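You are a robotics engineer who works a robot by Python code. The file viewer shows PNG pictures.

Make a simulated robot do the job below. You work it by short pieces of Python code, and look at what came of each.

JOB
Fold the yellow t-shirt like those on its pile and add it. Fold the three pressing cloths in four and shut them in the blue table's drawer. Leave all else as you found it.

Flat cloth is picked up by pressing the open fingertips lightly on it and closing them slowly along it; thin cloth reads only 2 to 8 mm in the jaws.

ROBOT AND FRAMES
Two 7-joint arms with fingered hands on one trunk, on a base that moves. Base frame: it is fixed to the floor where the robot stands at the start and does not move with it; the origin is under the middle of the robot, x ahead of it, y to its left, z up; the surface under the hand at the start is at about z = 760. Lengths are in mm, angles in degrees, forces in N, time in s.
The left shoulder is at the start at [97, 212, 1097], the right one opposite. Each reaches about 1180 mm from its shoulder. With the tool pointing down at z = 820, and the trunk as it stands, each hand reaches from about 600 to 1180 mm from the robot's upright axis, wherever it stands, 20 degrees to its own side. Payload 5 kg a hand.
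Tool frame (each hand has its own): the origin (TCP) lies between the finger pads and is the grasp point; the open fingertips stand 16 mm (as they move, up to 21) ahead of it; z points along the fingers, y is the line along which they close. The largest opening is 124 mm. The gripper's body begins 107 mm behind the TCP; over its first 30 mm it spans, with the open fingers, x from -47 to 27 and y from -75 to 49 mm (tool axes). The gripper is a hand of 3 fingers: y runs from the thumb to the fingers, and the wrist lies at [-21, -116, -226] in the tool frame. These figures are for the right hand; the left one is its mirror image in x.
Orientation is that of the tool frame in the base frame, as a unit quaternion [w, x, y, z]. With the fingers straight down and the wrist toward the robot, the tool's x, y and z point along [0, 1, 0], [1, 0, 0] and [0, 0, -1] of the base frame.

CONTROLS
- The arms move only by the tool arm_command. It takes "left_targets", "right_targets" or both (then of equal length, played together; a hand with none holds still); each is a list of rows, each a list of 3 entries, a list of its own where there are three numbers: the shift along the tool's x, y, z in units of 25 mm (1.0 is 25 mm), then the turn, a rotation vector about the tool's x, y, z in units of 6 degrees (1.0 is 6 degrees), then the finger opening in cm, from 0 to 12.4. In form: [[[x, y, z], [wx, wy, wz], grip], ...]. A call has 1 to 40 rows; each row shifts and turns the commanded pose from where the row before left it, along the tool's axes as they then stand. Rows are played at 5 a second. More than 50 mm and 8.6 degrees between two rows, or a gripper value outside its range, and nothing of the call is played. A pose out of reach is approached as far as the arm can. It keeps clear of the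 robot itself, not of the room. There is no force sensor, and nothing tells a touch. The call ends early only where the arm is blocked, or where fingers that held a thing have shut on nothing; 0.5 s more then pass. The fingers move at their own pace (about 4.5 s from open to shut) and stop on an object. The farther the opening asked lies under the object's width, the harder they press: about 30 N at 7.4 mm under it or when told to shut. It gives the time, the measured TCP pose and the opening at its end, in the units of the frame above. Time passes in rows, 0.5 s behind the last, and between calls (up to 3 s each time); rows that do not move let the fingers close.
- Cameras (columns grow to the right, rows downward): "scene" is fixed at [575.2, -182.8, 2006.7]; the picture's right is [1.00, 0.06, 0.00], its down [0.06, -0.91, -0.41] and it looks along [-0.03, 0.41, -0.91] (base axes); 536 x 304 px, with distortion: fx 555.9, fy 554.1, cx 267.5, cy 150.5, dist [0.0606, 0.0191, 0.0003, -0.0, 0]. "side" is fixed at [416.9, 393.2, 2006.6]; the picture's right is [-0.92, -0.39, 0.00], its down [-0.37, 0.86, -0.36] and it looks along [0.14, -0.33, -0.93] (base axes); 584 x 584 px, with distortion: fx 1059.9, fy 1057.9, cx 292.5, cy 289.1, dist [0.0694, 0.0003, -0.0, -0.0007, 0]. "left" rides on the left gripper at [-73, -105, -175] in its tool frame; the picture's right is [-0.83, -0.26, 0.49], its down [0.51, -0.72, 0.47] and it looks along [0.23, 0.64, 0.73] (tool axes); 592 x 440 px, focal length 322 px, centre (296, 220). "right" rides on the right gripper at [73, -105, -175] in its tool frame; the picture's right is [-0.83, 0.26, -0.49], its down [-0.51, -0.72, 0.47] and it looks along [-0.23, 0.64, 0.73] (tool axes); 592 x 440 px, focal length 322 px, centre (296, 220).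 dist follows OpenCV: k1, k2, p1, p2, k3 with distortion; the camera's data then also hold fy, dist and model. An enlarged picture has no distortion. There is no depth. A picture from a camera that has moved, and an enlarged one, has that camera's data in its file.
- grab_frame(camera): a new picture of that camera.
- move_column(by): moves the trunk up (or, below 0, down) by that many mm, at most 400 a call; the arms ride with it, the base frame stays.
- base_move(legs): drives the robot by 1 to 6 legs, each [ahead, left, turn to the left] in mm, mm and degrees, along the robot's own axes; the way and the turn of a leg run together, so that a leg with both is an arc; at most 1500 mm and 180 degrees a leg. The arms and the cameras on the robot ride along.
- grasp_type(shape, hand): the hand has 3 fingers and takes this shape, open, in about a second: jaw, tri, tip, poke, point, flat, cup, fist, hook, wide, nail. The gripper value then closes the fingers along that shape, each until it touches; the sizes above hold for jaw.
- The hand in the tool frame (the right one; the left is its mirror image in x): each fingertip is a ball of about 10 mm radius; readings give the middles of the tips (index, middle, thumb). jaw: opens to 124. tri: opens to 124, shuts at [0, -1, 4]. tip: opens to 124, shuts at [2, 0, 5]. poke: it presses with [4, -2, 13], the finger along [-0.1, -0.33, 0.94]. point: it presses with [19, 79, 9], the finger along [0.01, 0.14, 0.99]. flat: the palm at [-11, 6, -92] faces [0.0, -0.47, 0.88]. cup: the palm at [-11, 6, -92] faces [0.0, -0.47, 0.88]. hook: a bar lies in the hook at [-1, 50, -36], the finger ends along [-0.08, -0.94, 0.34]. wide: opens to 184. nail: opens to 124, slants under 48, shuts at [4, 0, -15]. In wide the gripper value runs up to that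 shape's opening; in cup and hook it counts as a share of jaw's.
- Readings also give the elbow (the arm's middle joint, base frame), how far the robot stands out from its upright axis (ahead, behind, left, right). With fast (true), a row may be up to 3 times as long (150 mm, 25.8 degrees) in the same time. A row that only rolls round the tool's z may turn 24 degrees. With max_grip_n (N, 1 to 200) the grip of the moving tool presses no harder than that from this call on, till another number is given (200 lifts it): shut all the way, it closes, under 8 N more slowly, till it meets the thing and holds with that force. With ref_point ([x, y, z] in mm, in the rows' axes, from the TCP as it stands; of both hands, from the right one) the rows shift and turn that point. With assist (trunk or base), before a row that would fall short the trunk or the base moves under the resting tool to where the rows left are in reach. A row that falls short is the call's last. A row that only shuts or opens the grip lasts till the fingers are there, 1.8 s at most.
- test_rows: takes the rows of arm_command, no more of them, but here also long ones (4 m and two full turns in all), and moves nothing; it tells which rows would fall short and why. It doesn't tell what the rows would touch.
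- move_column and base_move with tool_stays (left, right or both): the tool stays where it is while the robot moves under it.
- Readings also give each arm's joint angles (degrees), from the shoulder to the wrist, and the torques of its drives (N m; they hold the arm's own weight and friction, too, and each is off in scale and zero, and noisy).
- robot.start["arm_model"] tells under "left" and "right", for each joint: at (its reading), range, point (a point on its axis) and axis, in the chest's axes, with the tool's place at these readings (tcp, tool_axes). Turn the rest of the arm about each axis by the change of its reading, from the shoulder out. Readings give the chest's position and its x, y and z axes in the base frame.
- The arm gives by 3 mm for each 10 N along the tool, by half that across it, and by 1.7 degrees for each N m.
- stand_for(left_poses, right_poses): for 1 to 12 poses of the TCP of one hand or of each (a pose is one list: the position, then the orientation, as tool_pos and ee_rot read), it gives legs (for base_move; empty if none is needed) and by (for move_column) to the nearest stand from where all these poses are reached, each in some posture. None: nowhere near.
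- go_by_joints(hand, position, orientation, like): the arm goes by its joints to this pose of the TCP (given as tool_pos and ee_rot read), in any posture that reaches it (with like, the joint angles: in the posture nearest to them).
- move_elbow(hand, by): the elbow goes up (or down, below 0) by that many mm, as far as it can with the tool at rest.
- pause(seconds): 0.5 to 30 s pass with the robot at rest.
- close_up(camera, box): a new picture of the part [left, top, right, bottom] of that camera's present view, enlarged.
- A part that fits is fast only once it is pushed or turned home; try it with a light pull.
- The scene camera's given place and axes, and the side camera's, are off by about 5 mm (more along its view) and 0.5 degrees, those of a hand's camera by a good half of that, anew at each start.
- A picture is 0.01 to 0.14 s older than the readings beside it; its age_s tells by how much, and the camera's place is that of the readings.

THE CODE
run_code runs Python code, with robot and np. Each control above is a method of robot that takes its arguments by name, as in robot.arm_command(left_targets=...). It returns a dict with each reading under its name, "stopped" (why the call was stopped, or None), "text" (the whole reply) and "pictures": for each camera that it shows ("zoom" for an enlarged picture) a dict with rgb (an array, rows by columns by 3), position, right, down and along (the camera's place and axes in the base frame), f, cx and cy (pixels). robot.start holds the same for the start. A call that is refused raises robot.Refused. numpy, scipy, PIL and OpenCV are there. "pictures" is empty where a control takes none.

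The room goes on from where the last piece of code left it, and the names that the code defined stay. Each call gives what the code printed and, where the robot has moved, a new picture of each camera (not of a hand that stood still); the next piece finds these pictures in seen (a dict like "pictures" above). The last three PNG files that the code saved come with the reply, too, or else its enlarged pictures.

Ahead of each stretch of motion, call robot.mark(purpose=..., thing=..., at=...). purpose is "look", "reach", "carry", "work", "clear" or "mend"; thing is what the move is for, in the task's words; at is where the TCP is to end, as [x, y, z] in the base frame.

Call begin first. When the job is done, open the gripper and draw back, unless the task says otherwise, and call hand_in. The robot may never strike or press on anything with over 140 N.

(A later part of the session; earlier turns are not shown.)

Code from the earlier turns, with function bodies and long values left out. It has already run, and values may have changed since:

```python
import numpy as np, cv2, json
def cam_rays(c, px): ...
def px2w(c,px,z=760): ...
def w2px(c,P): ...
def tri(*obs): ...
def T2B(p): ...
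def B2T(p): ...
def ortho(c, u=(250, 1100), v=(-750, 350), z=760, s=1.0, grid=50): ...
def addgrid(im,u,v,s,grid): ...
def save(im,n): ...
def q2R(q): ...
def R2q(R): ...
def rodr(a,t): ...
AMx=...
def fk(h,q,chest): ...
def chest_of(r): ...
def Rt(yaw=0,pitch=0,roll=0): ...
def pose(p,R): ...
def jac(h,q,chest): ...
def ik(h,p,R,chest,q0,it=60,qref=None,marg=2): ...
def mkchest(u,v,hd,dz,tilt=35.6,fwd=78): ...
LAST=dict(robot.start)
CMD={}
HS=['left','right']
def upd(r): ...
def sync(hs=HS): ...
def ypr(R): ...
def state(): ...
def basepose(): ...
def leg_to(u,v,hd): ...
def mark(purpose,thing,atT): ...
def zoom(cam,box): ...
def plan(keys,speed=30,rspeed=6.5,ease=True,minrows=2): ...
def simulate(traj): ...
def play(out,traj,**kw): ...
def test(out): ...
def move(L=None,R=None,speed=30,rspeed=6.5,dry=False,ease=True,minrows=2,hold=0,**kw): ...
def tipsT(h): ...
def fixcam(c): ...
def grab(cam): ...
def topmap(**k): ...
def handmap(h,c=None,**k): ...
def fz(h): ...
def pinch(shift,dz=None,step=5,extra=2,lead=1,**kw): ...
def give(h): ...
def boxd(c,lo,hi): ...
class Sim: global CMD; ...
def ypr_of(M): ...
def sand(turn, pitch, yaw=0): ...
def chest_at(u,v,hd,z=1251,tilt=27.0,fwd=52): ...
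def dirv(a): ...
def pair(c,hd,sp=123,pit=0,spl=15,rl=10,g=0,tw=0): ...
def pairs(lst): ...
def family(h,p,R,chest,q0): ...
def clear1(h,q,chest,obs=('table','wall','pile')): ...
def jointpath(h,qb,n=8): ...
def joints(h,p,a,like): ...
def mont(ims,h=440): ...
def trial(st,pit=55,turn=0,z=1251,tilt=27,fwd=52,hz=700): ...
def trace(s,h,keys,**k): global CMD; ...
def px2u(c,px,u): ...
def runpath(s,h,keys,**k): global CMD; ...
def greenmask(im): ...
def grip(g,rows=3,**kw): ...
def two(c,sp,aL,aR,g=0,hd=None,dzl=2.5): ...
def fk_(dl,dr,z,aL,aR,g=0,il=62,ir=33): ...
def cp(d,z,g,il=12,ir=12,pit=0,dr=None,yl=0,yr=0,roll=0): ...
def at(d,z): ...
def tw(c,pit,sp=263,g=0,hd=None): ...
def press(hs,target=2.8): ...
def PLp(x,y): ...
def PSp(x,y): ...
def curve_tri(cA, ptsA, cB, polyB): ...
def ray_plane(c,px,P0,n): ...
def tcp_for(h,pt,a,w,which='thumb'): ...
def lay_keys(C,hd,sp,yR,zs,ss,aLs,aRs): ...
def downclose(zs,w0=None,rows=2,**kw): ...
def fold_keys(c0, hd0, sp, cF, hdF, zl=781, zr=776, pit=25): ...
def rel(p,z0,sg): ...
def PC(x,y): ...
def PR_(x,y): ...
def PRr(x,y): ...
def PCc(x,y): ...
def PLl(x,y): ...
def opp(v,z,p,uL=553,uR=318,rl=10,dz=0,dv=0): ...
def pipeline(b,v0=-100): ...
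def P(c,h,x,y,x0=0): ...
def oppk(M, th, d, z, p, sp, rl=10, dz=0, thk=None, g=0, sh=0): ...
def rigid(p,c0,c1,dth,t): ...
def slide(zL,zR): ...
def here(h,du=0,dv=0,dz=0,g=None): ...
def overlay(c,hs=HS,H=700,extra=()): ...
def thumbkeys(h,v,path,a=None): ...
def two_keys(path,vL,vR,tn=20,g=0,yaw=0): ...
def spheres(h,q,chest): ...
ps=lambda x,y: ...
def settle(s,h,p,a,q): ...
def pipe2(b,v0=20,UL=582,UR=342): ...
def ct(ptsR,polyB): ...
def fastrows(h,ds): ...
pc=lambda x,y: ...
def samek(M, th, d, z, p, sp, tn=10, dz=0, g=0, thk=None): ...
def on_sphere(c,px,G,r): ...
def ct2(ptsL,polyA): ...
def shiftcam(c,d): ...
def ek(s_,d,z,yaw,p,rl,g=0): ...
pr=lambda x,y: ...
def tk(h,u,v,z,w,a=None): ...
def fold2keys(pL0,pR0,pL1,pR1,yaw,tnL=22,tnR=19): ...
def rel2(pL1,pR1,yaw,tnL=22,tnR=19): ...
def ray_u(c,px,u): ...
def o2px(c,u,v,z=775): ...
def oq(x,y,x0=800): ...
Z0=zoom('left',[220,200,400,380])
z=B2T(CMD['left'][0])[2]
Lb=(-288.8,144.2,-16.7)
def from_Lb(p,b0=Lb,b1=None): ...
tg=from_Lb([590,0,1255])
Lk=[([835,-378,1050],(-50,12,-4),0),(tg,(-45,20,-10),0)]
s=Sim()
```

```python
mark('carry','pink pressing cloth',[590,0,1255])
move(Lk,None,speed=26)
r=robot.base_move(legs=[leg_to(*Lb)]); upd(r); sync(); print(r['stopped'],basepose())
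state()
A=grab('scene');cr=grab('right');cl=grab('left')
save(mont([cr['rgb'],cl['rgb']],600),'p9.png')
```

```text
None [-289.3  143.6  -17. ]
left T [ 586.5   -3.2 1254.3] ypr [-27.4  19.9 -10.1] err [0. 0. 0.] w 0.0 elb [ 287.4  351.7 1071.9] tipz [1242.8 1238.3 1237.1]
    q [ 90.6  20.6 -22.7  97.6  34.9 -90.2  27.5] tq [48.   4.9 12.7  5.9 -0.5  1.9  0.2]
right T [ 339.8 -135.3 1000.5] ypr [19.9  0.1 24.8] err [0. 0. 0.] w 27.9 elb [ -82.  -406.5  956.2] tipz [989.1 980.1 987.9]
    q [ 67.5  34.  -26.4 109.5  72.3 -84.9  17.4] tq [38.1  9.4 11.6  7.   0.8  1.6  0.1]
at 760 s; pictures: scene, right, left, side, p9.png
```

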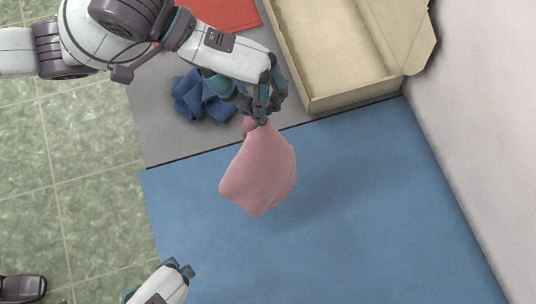

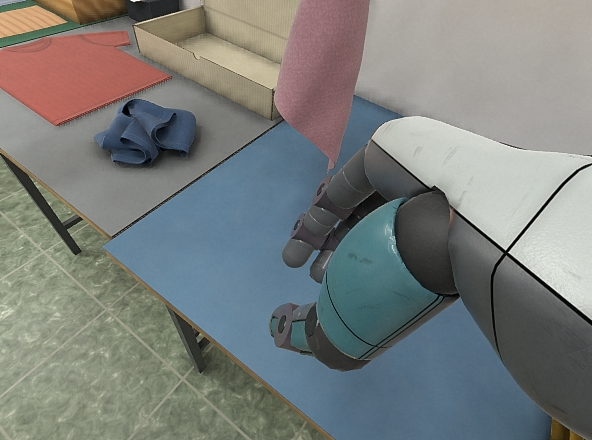

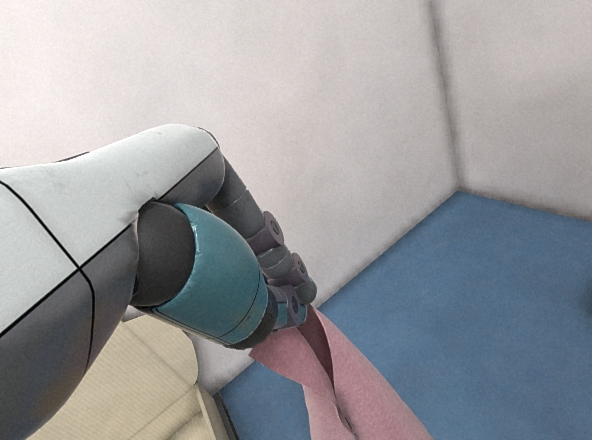

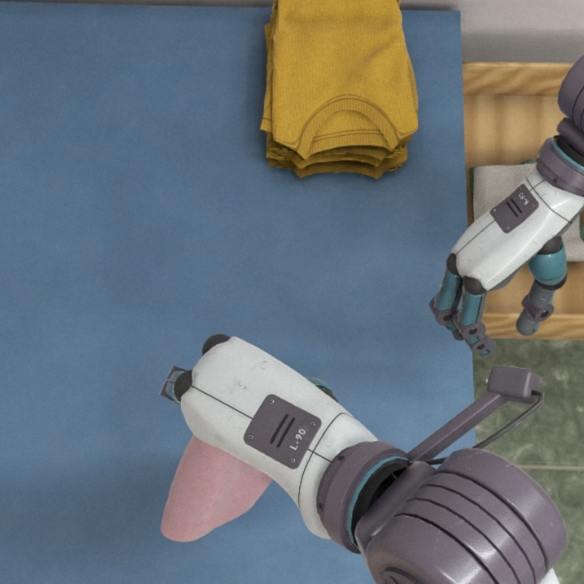

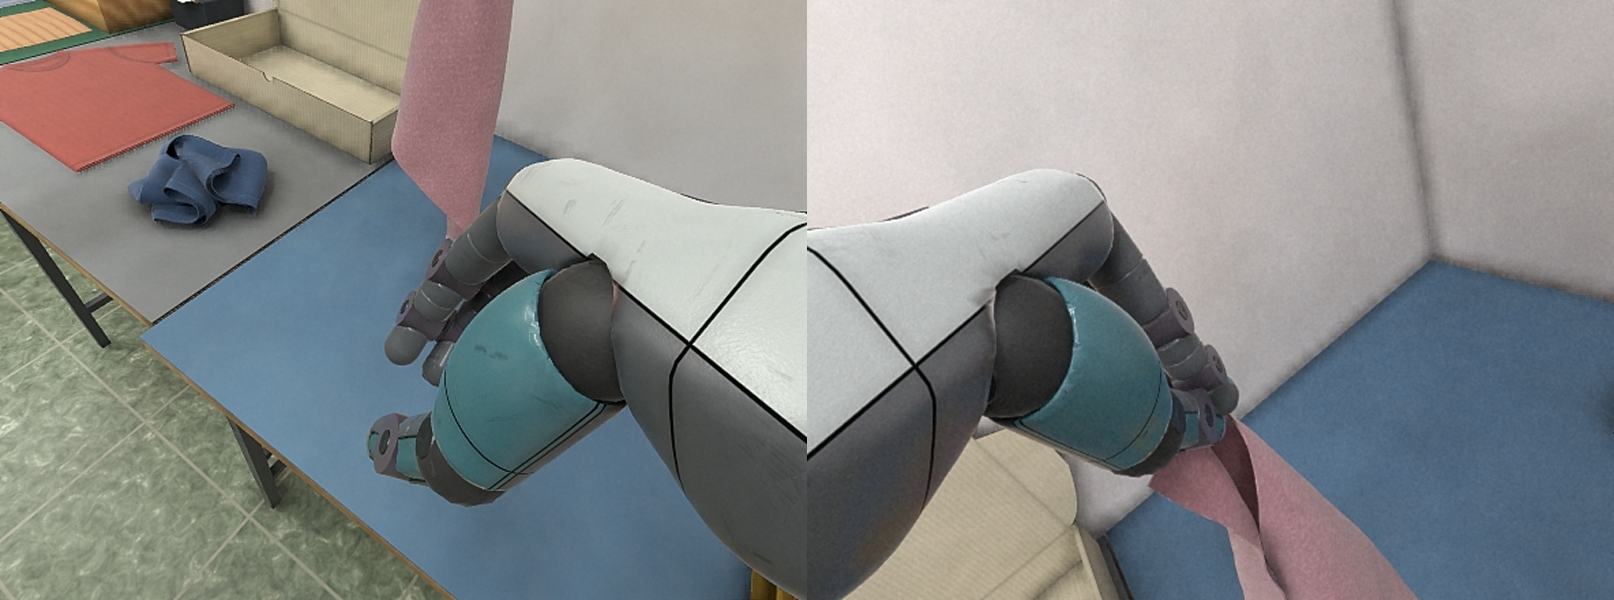

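```python
Za=zoom('scene',[200,95,320,230]);Zs=zoom('side',[140,400,300,560]);Zr=zoom('right',[240,0,410,190]);Zl=zoom('left',[230,280,450,440])
save(mont([Za['rgb'],Zr['rgb']],700),'q1.png'); save(mont([Zs['rgb'],Zl['rgb']],700),'q2.png')
print(B2T(Za['position']),B2T(Zs['position']),B2T(Zr['position']),B2T(Zl['position']))
```

```text
[ 466.8 -382.5 2006.7] [ 532.7  211.2 2006.6] [ 243.4 -177.6 1190.2] [ 422.6   26.6 1394.8]
at 764 s; pictures: q2.png
```

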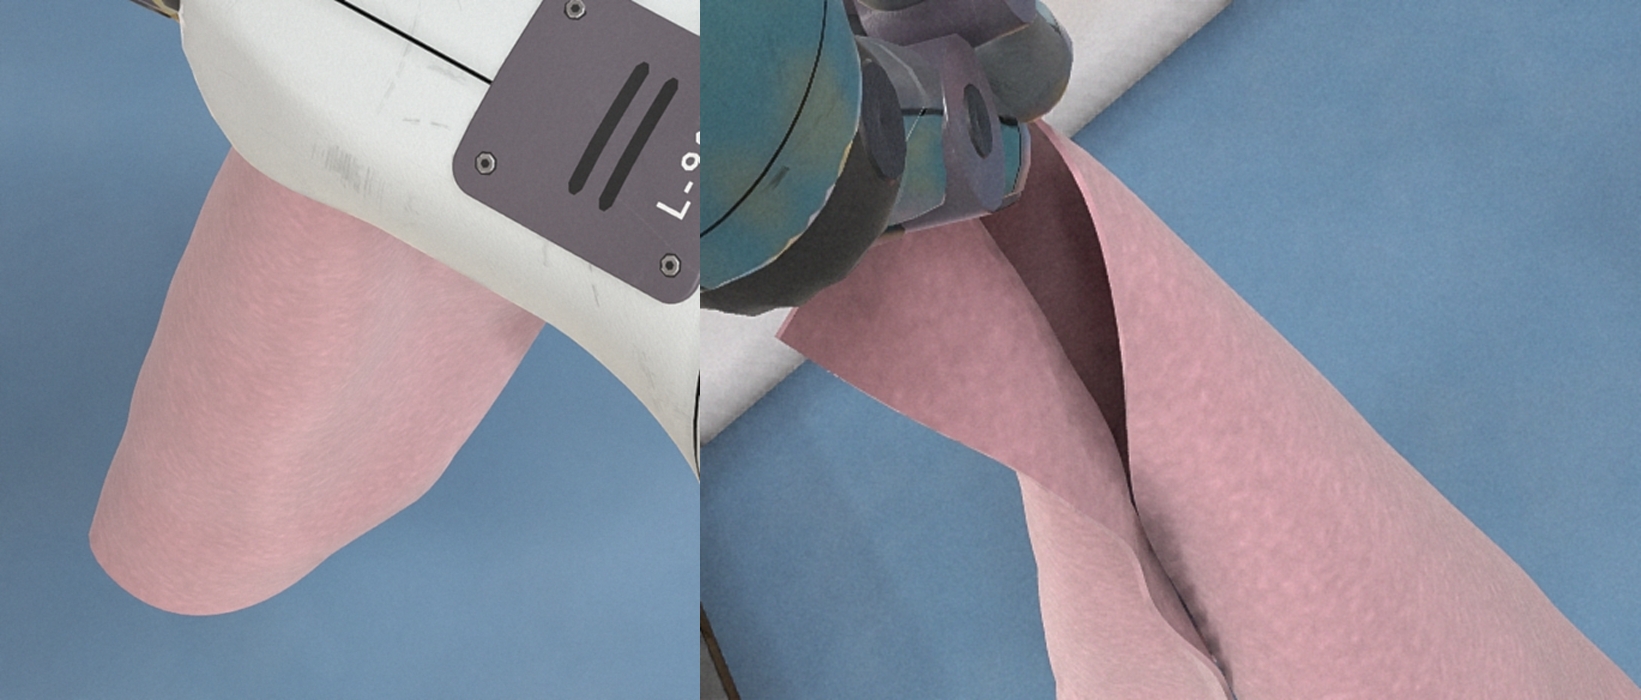

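```python
import time
time.sleep(0.3); save(mont([Za['rgb'],Zr['rgb']],700),'q3.png')
```

```text
at 764 s; pictures: none, as the robot has not moved
```

```python
import os
im=mont([Za['rgb'],Zr['rgb']],640); print(im.shape,os.getcwd(),os.path.getsize('q3.png'),os.path.getsize('q2.png'))
save(im,'q4.png')
```

```text
(640, 1982, 3) /workdir/runs/start0 1417308 1252150
at 764 s; pictures: q4.png
```

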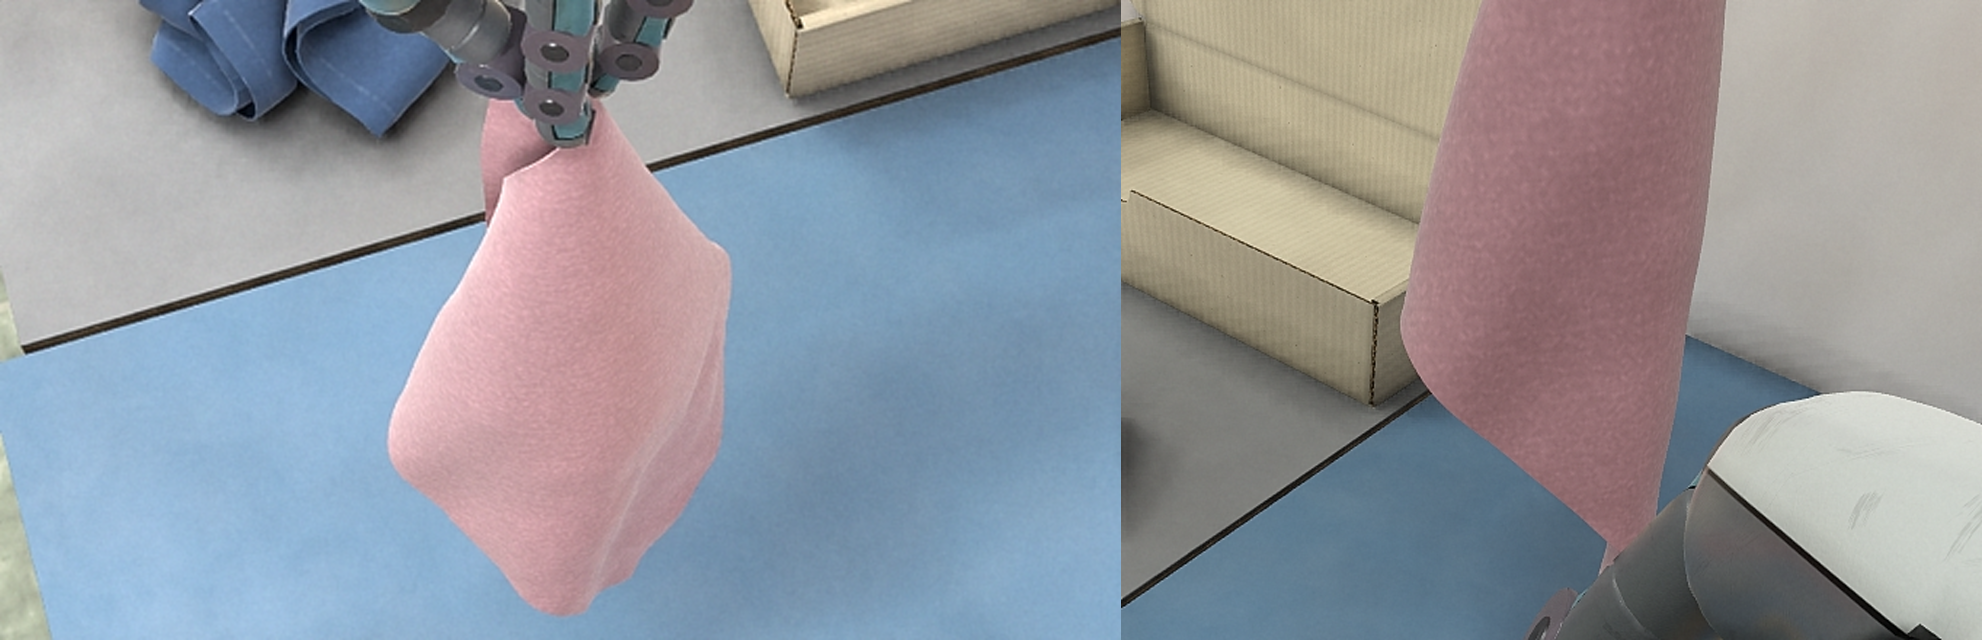

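```python
print(AMx['right']['rng'])
A0=shiftcam(Za,[0,-8,4]) if True else Za
for ang in [(90,0,-90),(90,0,-70),(70,0,-90),(110,0,-90),(90,0,-110),(-80,0,90)]:
    s=Sim(); 
    try: s.move(None,[([400,-110,950],(ang[0]*0.6,0,ang[2]*0.45),36),([500,-40,880],ang,36),([580,-10,900],ang,36)],str(ang))
    except Exception as e: print(ang,e)
```

```text
[[ -66.  170.]
 [ -23.  147.]
 [-147.  147.]
 [   2.  144.]
 [-164.  164.]
 [-115.  115.]
 [-172.  172.]]
(90, 0, -90) 26 rows | r-table:25(cam,21)
     right err 0.2 lim (np.float64(24.0), 4) q [ 74.  27. -67.  87.   8.   2. -45.] elb [ -21. -358.  955.]
(90, 0, -70) 24 rows | 
     right err 0.2 lim (np.float64(27.0), 4) q [ 85.  29. -74.  89.  59. -15. -74.] elb [  15. -383. 1023.]
(70, 0, -90) 25 rows | r-table:29(cam,21)
     right err 0.2 lim (np.float64(23.0), 4) q [ 69.  22. -64.  92. -35. -24. -10.] elb [ -22. -313.  916.]
(110, 0, -90) 28 rows | r-table:25(cam,23)
     right err 0.2 lim (np.float64(4.0), 7) q [  64.   16.  -37.   76.  115.  -45. -168.] elb [ -27. -276.  889.]
(90, 0, -110) 29 rows | r-table:-20(cam,23), r-dfront:20(fore,24), r-dleft:30(fore,24)
     right err 0.2 lim (np.float64(21.0), 4) q [ 56.  13. -39.  78. -33.  25. -38.] elb [ -69. -235.  843.]
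(-80, 0, 90) 26 rows | r-table:51(wrist,23)
     right err 0.2 lim (np.float64(8.0), 2) q [ 43. -15. -23.  84. -78. -37. 157.] elb [-96.   4. 809.]
at 764 s; pictures: none, as the robot has not moved
```

```python
G=B2T(CMD['left'][0])+[0,8,-6]; print(G)
for nm,px in [('bottom',(560,612)),('bulgeL',(390,440)),('R1',(632,575)),('R2',(720,450)),('R3',(728,255))]:
    print(nm,[on_sphere(A0,P(Za,640,*px),G,r).round() for r in (260,310,370)])
poly=[P(Zr,640,x,y,1121) for x,y in [(1403,325),(1430,390),(1520,465),(1605,540)]]
for X,e in curve_tri(A0,[P(Za,640,*p) for p in [(390,440),(420,485),(480,550),(520,600),(560,612)]],Zr,poly): print(X.round(),e)
for px in [(1403,325),(1605,540),(1603,570),(1655,520)]:
    print(px,[ray_plane(Zr,P(Zr,640,*px,1121),[u,0,0],np.array([1.,0,0]))[0].round() for u in (540,570,600)])
```

```text
[ 586.5    4.8 1248.3]
bottom [array([ 546., -103., 1015.]), array([551., -85., 954.]), array([556., -66., 886.])]
bulgeL [array([ 503.,   -9., 1002.]), array([505.,  11., 949.]), array([507.,  35., 888.])]
R1 [array([ 578.,  -95., 1009.]), array([585., -78., 950.]), array([592., -59., 884.])]
R2 [array([630., -53., 999.]), array([639., -35., 945.]), array([649., -15., 884.])]
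R3 [array([ 662.,   28., 1000.]), array([671.,  47., 953.]), array([682.,  70., 897.])]
[ 503.   -8. 1001.] [0.0, 0.0]
[510. -26. 988.] [0.1, 0.1]
[526. -52. 964.] [0.3, 0.3]
[536. -70. 949.] [3.2, 3.2]
[551. -71. 936.] [9.0, 9.0]
(1403, 325) [array([540.,  28., 992.]), array([570.,  49., 972.]), array([600.,  70., 952.])]
(1605, 540) [array([540., -66., 947.]), array([570., -55., 922.]), array([600., -43., 897.])]
(1603, 570) [array([540., -68., 934.]), array([570., -57., 908.]), array([600., -46., 882.])]
(1655, 520) [array([540., -82., 964.]), array([570., -72., 941.]), array([600., -62., 918.])]
at 764 s; pictures: none, as the robot has not moved
```

```python
p0,a0,g0=here('left')
Lk=[(list(np.array(p0)+[0,0,40]),(a0[0],24,a0[2]),0),(list(np.array(p0)+[0,0,70]),(a0[0],27,a0[2]),0)]
Rk=[([410,-100,955],(50,0,-35),36),([495,-50,905],(75,0,-86),40)]
s=Sim(); s.move(Lk,Rk,'pre'); s.move(None,[([555,-62,930],(75,0,-90),40),([555,-62,978],(75,0,-92),40)],'in')
```

```text
pre 21 rows | 
     left err 0.0 lim (np.float64(25.0), 6) q [ 94.  20. -22.  98.  33. -89.  28.] elb [ 298.  345. 1099.]
     right err 0.2 lim (np.float64(26.0), 4) q [ 61.  31. -56. 106. -12. -21. -32.] elb [-106. -365.  901.]
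in 6 rows | 
     right err 0.3 lim (np.float64(41.0), 4) q [ 68.  29. -56. 101. -11. -18. -32.] elb [ -56. -363.  930.]
at 764 s; pictures: none, as the robot has not moved
```

```python
mark('reach','pink pressing cloth',[555,-62,975])
move(Lk,Rk,speed=25,rspeed=7)
state()
```

```text
left T [ 586.4   -3.2 1324.1] ypr [-27.5  27.1 -10.4] err [-0.1 -0.1 -0.2] w 0.0 elb [ 297.4  344.6 1098.1] tipz [1312.5 1308.6 1306. ]
    q [ 94.1  20.  -21.6  98.5  32.9 -88.5  28.2] tq [48.6  3.5 11.   5.  -0.6  2.1  0.3]
right T [494.7 -49.9 905.2] ypr [ 72.9   2.3 -86. ] err [-0.3  0.1  0.2] w 40.5 elb [-107.2 -364.2  899.9] tipz [887.3 911.3 895.1]
    q [ 60.5  31.1 -55.9 105.9 -11.  -20.7 -32.2] tq [34.5  3.5 12.5 11.8 -0.2  1.3  0.1]
at 769 s; pictures: scene, right, left, side
```

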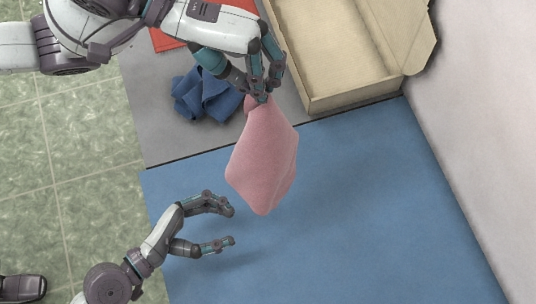

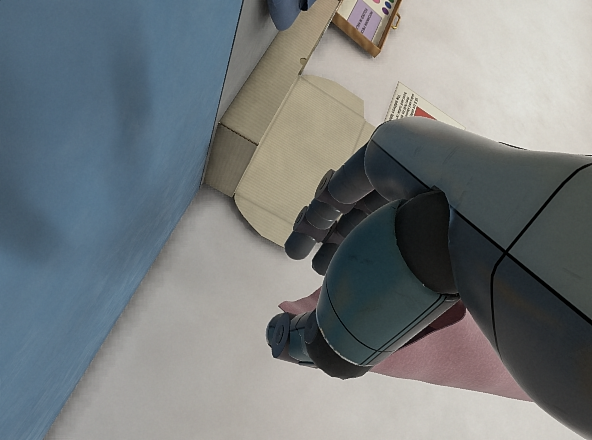

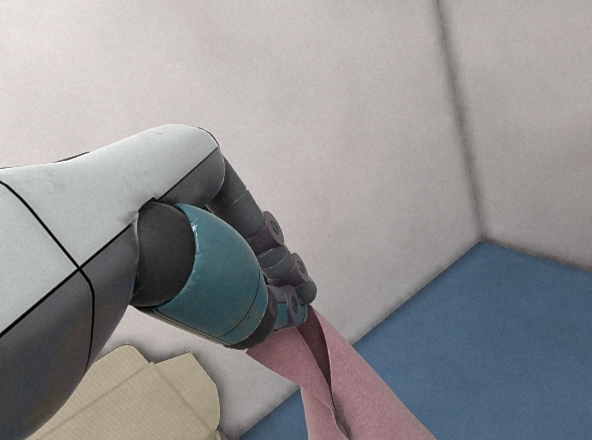

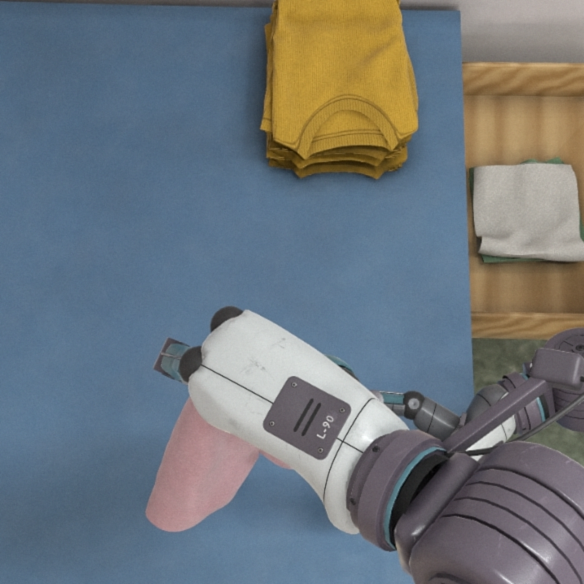

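```python
cr=grab('right'); px=w2px(cr,T2B([555,-62,975]))[0]; print(px)
Zr=zoom('right',[px[0]-130,px[1]-100,px[0]+130,px[1]+100]); Za=zoom('scene',[190,95,330,245])
save(mont([Zr['rgb'],Za['rgb']],600),'q5.png')
```

```text
[339.4 343.4]
Traceback (most recent call last):
  File "code330", line 2, in <module>
    Zr=zoom('right',[px[0]-130,px[1]-100,px[0]+130,px[1]+100]); Za=zoom('scene',[190,95,330,245])
  File "code7", line 3, in zoom
    def zoom(cam,box): return robot.close_up(camera=cam,box=[int(b) for b in box])['pictures']['zoom']
                              ~~~~~~~~~~~~~~^^^^^^^^^^^^^^^^^^^^^^^^^^^^^^^^^^^^^^
Refused: 443 is not a number from 0 to 440
at 769 s; pictures: none, as the robot has not moved
```

```python
Zr=zoom('right',[240,230,520,436]); Za=zoom('scene',[170,110,330,265])
save(mont([Zr['rgb'],Za['rgb']],600),'q5.png')
save(zoom('right',[255,265,355,340])['rgb'],'q6.png')
```

```text
at 769 s; pictures: q5.png, q6.png
```

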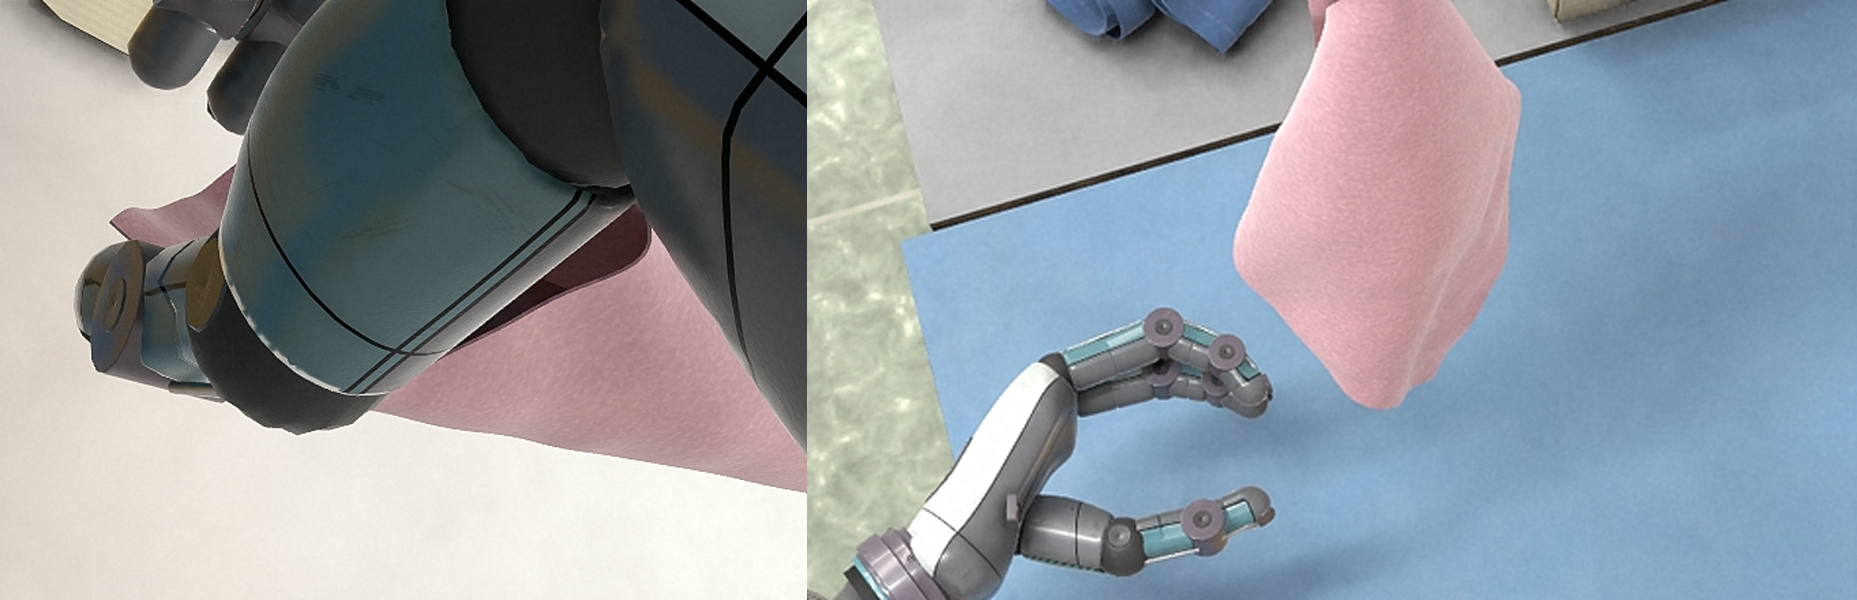

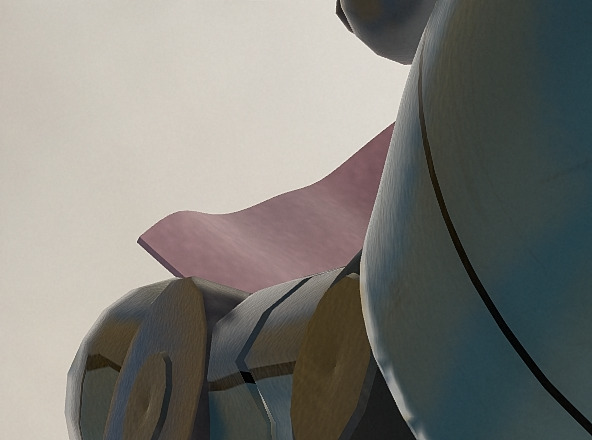

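```python
Z6=zoom('right',[255,265,355,340]); Za=zoom('scene',[215,160,310,235]); A1=shiftcam(Za,[0,-8,4])
G=B2T(LAST['left_tool_pos'])+[0,4,-12] if 'left_tool_pos' in LAST else B2T(CMD['left'][0])+[0,4,-12]
ex=[]
for px,col in [((138,241),(255,0,0)),((185,211),(0,255,0)),((300,190),(0,0,255)),((395,122),(255,255,0)),((185,277),(0,255,255))]:
    pts=[ray_plane(Z6,px,[u,0,0],np.array([1.,0,0]))[0] for u in (540,560,580,600,620,640)]
    print(px,[(p.round(),int(np.linalg.norm(p-G))) for p in pts]); ex.append((pts,col))
k=700/Za['rgb'].shape[0]; im=cv2.resize(Za['rgb'],None,fx=k,fy=k,interpolation=cv2.INTER_CUBIC)
for pts,col in ex:
    for p in pts: cv2.circle(im,tuple(int(x) for x in w2px(A1,T2B(p))[0]*k),4,col,-1)
for t in tipsT('right'): cv2.circle(im,tuple(int(x) for x in w2px(A1,T2B(t))[0]*k),45,(255,0,0),1)
save(im,'q7.png')
```

```text
(138, 241) [(array([540., -59., 909.]), 410), (array([560., -55., 914.]), 402), (array([580., -51., 919.]), 396), (array([600., -48., 925.]), 390), (array([620., -44., 930.]), 386), (array([640., -40., 935.]), 382)]
(185, 211) [(array([540., -53., 913.]), 404), (array([560., -48., 919.]), 397), (array([580., -44., 925.]), 390), (array([600., -40., 930.]), 384), (array([620., -36., 936.]), 379), (array([640., -31., 942.]), 375)]
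(300, 190) [(array([540., -43., 927.]), 389), (array([560., -38., 934.]), 380), (array([580., -33., 941.]), 372), (array([600., -28., 948.]), 365), (array([620., -23., 955.]), 359), (array([640., -18., 962.]), 355)]
(395, 122) [(array([540., -29., 937.]), 378), (array([560., -22., 945.]), 369), (array([580., -16., 952.]), 360), (array([600., -10., 960.]), 352), (array([620.,  -4., 968.]), 346), (array([640.,   3., 975.]), 341)]
(185, 277) [(array([540., -61., 917.]), 402), (array([560., -57., 923.]), 394), (array([580., -53., 929.]), 387), (array([600., -50., 935.]), 381), (array([620., -46., 940.]), 376), (array([640., -42., 946.]), 372)]
at 769 s; pictures: q7.png
```

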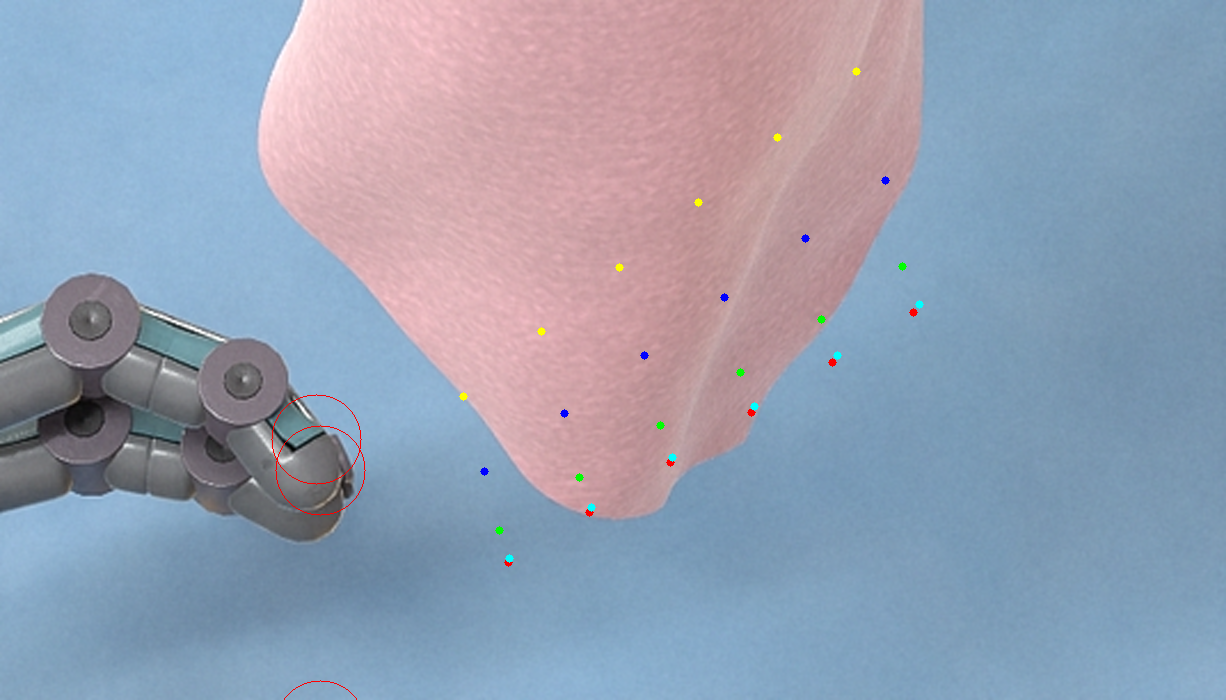

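```python
p0,a0,g0=here('left')
Lk=[(p0,(a0[0]-24,a0[1],a0[2]),0)]
Rk=[([572,-48,897],(86,0,-84),42)]
s=Sim(); s.move(Lk,Rk,'pre'); s.move(None,[([578,-48,952],(86,0,-88),36)],'in')
mark('reach','pink pressing cloth',[578,-48,952])
move(Lk,Rk,speed=12,rspeed=3.5)
state()
```

```text
pre 6 rows | 
     left err 0.2 lim (np.float64(27.0), 6) q [ 95.  21. -16.  89.  56. -84.   6.] elb [ 299.  352. 1105.]
     right err 0.0 lim (np.float64(40.0), 4) q [ 77.  31. -70.  91.   1.  -4. -31.] elb [ -28. -388.  979.]
in 4 rows | 
     right err 0.3 lim (np.float64(51.0), 4) q [ 79.  32. -68.  93.   1.  -5. -31.] elb [ -23. -393.  990.]
left T [ 585.9   -3.  1324.9] ypr [-51.3  26.9 -10.2] err [-0.6  0.2  0.6] w 0.0 elb [ 299.1  351.2 1105.1] tipz [1313.3 1309.7 1307.1]
    q [ 94.8  20.5 -16.1  89.3  55.9 -84.2   5.9] tq [49.6  4.4 11.1  6.9 -0.1  1.9  0.4]
right T [572.  -47.5 897.2] ypr [ 85.3   0.5 -83.8] err [-0.   0.5  0.2] w 43.2 elb [ -28.1 -387.   979. ] tipz [878.9 903.2 886.4]
    q [ 76.9  31.4 -69.5  90.8   1.   -4.7 -30.3] tq [43.7  3.4 16.2  8.6  0.2  1.3  0.1]
at 771 s; pictures: scene, right, left, side
```

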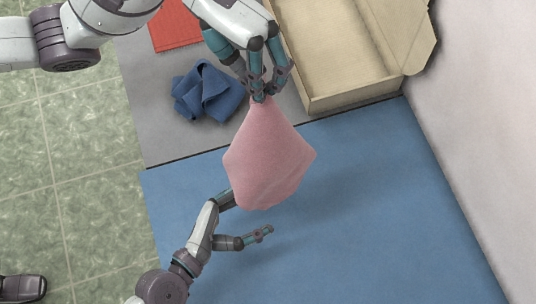

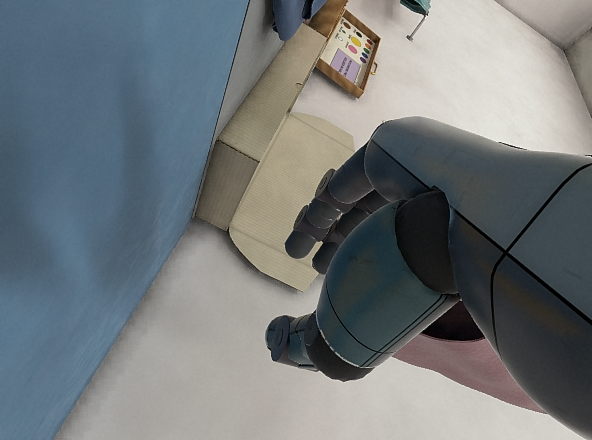

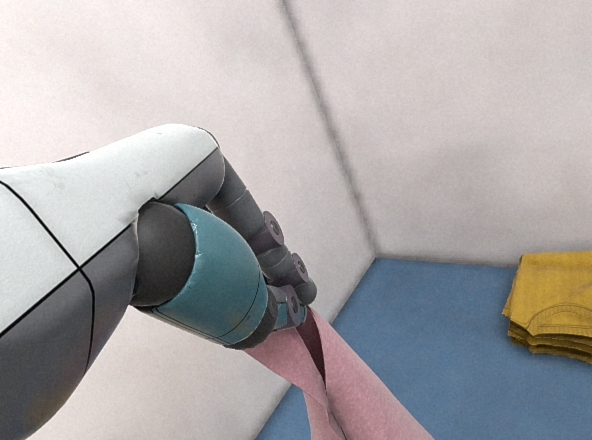

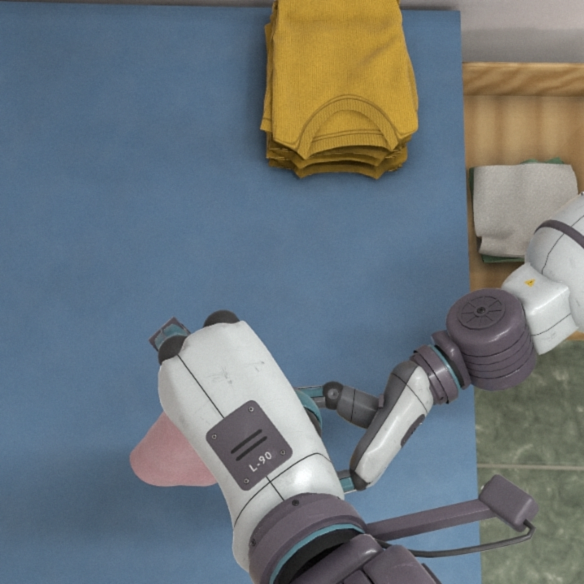

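```python
Z6=zoom('right',[250,230,410,350]); Za=zoom('scene',[205,175,310,255]); A1=shiftcam(Za,[0,-8,4])
save(mont([overlay(Z6,['right'],600),overlay(A1,['right'],600)],600),'q8.png')
```

```text
at 772 s; pictures: q8.png
```

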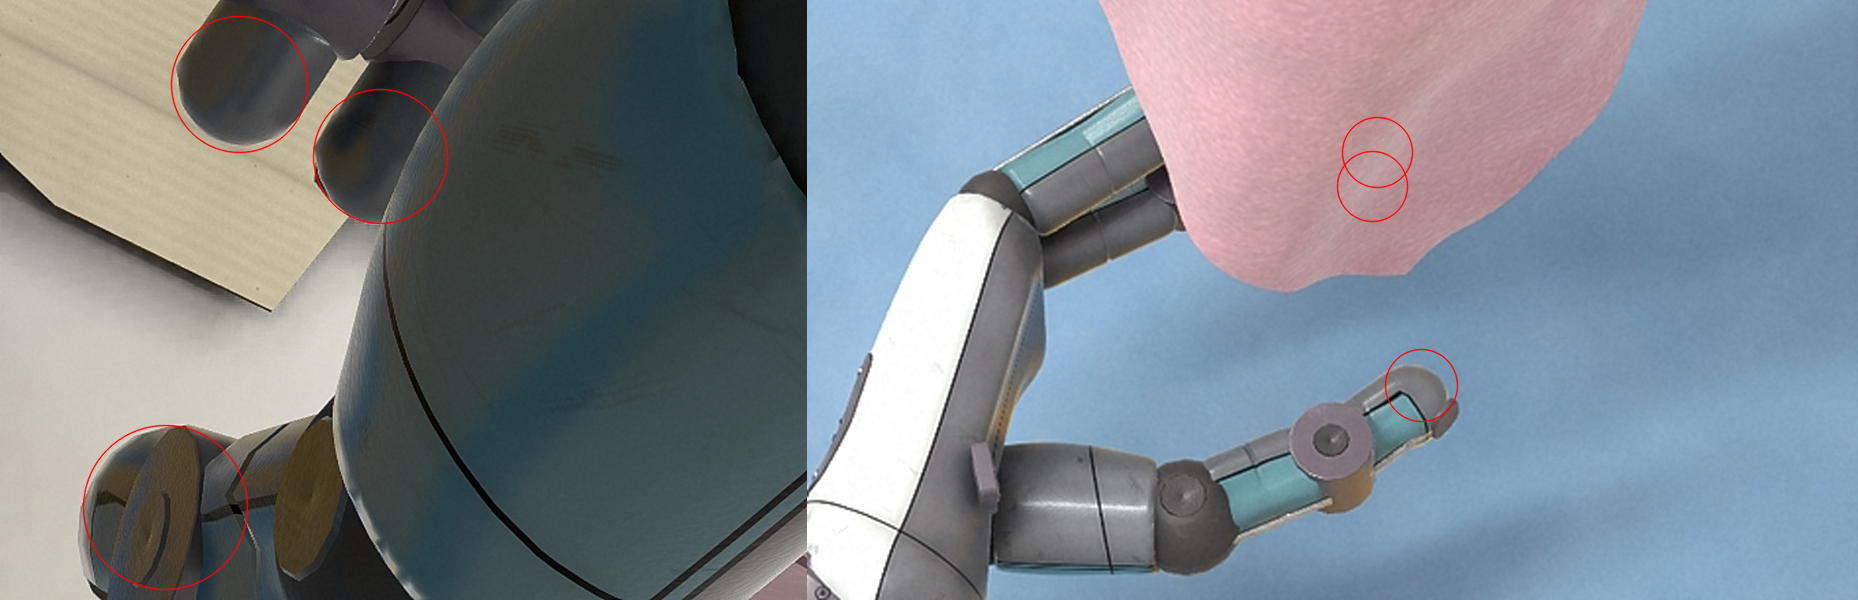

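```python
tp=B2T(px2w(A1,P(A1,600,1416,261,807),925))[0]; print(tp)
tgt=[tp[0]-4+1,tp[1]+2,952]
move(None,[(tgt,(86,0,-88),40)],speed=10)
state()
Z6=zoom('right',[230,220,410,355]); Za=zoom('scene',[205,175,310,255]); A1=shiftcam(Za,[0,-8,4])
save(mont([overlay(Z6,['right'],600),overlay(A1,['right'],600)],600),'q8.png')
```

```text
[579.2 -53.6 925. ]
left T [ 585.8   -2.9 1324.8] ypr [-51.2  26.9 -10.2] err [-0.7  0.3  0.5] w 0.0 elb [ 299.1  351.2 1105.1] tipz [1313.2 1309.6 1307. ]
    q [ 94.8  20.5 -16.1  89.3  55.9 -84.2   5.9] tq [50.2  5.2 10.9  6.5  0.1  2.   0.4]
right T [575.5 -51.4 952.4] ypr [ 84.1   2.1 -88. ] err [-0.7  0.2  0.4] w 42.3 elb [ -25.6 -396.9  993. ] tipz [933.2 958.3 941.9]
    q [ 78.8  32.4 -68.1  93.5   0.4  -5.2 -30.5] tq [42.1  3.4 16.6  7.9 -0.   1.2  0. ]
at 774 s; pictures: scene, right, side, q8.png
```

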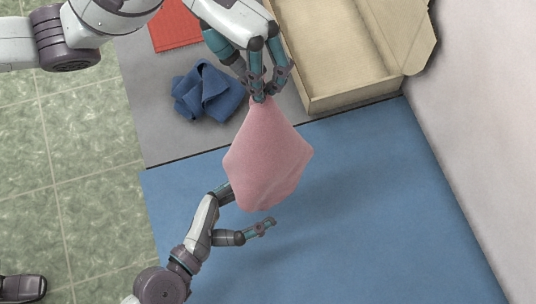

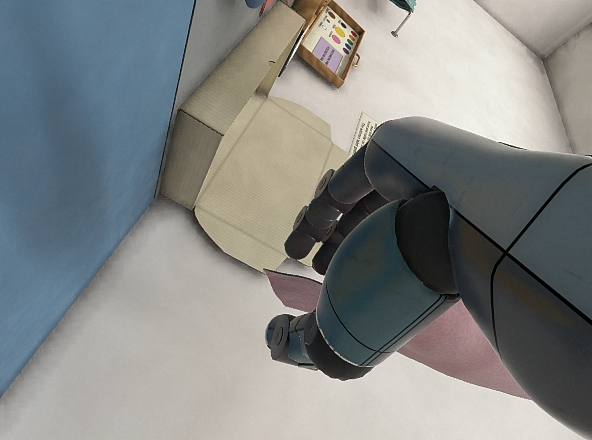

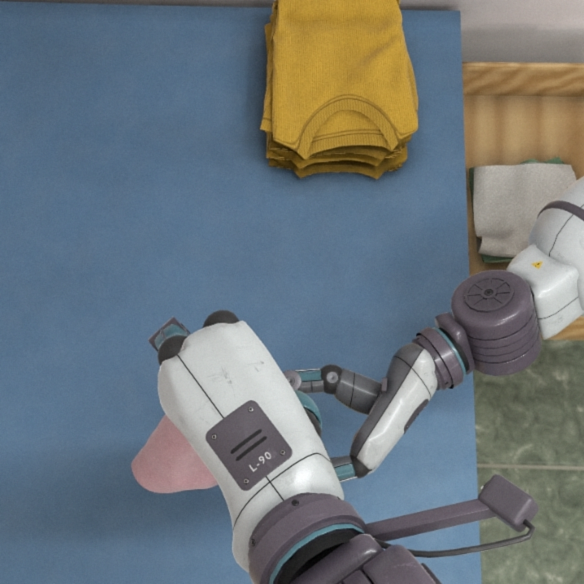

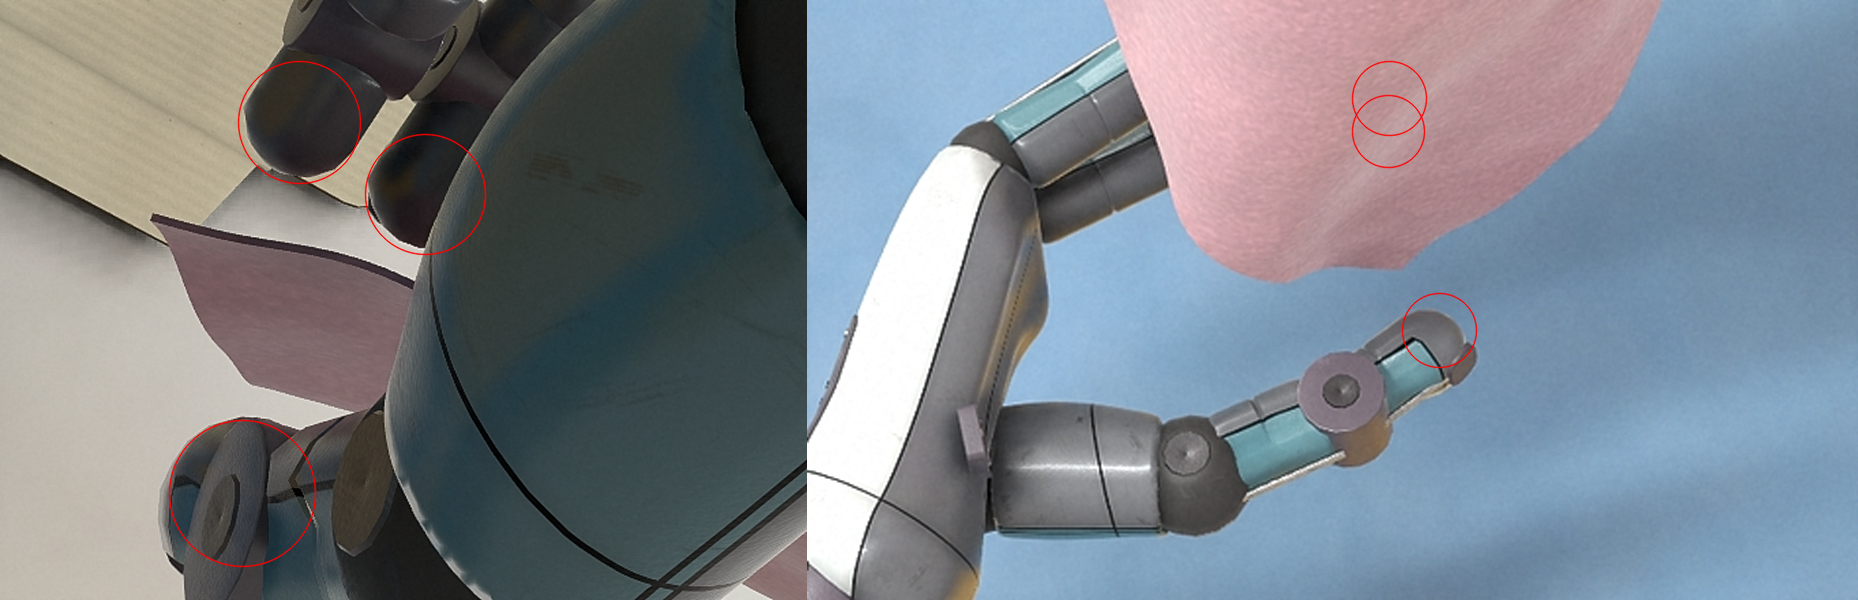

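```python
X,e=tri((Z6,P(Z6,600,152,216)),(A1,P(A1,600,1414,254,807))); pR,RR,_=CMD['right']; print(B2T(X).round(),e,'tool',(RR.T@(X-pR)).round())
near=[P(A1,600,x+9,y-14,807) for x,y in [(1405,268),(1335,266),(1290,282),(1220,262),(1175,205),(1150,130)]]
far=[P(A1,600,x+9,y-14,807) for x,y in [(1405,268),(1440,235),(1520,195),(1595,130),(1640,50)]]
for Xx,e in curve_tri(Z6,[P(Z6,600,*p) for p in [(240,238),(330,255),(412,287)]],A1,near): print('near',Xx.round(),e,(RR.T@(T2B(Xx)-pR)).round())
for Xx,e in curve_tri(Z6,[P(Z6,600,*p) for p in [(185,275),(210,335),(250,385)]],A1,far): print('far',Xx.round(),e,(RR.T@(T2B(Xx)-pR)).round())
```

```text
[579. -51. 926.] [0.7, 0.7] tool [26.  1.  4.]
near [569. -52. 937.] [0.0, 0.0] [15. -1. -7.]
near [560. -52. 947.] [0.0, 0.0] [  5.  -2. -16.]
near [551. -55. 957.] [0.0, 0.0] [ -4.  -6. -25.]
far [595. -49. 938.] [0.0, 0.0] [13.  4. 19.]
far [608. -50. 949.] [0.0, 0.0] [ 2.  4. 32.]
far [627. -47. 965.] [0.0, 0.0] [-15.   8.  49.]
at 774 s; pictures: none, as the robot has not moved
```

```python
mark('reach','pink pressing cloth',[576,-51,952])
grip({'right':0},rows=2,max_grip_n=20); state()
save(zoom('right',[230,220,410,355])['rgb'],'q9.png')
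Lk=[([635,40,1290],(-45,22,-12),0),([660,75,1200],(-36,14,-18),0),([635,105,1100],(-26,8,-28),0)]
Rk=[([540,-70,1060],(86,0,-65),0),([505,-85,1180],(85,0,-38),0),([495,-90,1255],(84,0,-14),0)]
s=Sim(); s.move(Lk,Rk,'swap')
```

```text
left T [ 585.8   -2.9 1324.9] ypr [-51.2  26.9 -10.2] err [-0.7  0.3  0.6] w 0.0 elb [ 299.1  351.2 1105.1] tipz [1313.3 1309.7 1307.1]
    q [ 94.8  20.5 -16.1  89.3  55.9 -84.2   5.9] tq [49.5  5.4 11.2  6.9  0.2  2.1  0.2]
right T [575.5 -51.3 952.5] ypr [ 84.1   2.1 -88. ] err [-0.7  0.3  0.5] w 0.0 elb [ -25.6 -396.9  993. ] tipz [937.  956.5 944.8]
    q [ 78.7  32.4 -68.1  93.5   0.4  -5.2 -30.6] tq [42.7  3.4 15.8  7.4  0.1  1.3  0. ]
swap 14 rows | 
     left err 0.3 lim (np.float64(30.0), 6) q [ 78.  26. -11.  87.  53. -84.  20.] elb [241. 419. 996.]
     right err 0.3 lim (np.float64(2.0), 3) q [ 163.   14. -145.   74.    4.   57.   87.] elb [  19. -272. 1560.]
at 778 s; pictures: scene, right, side, q9.png
```

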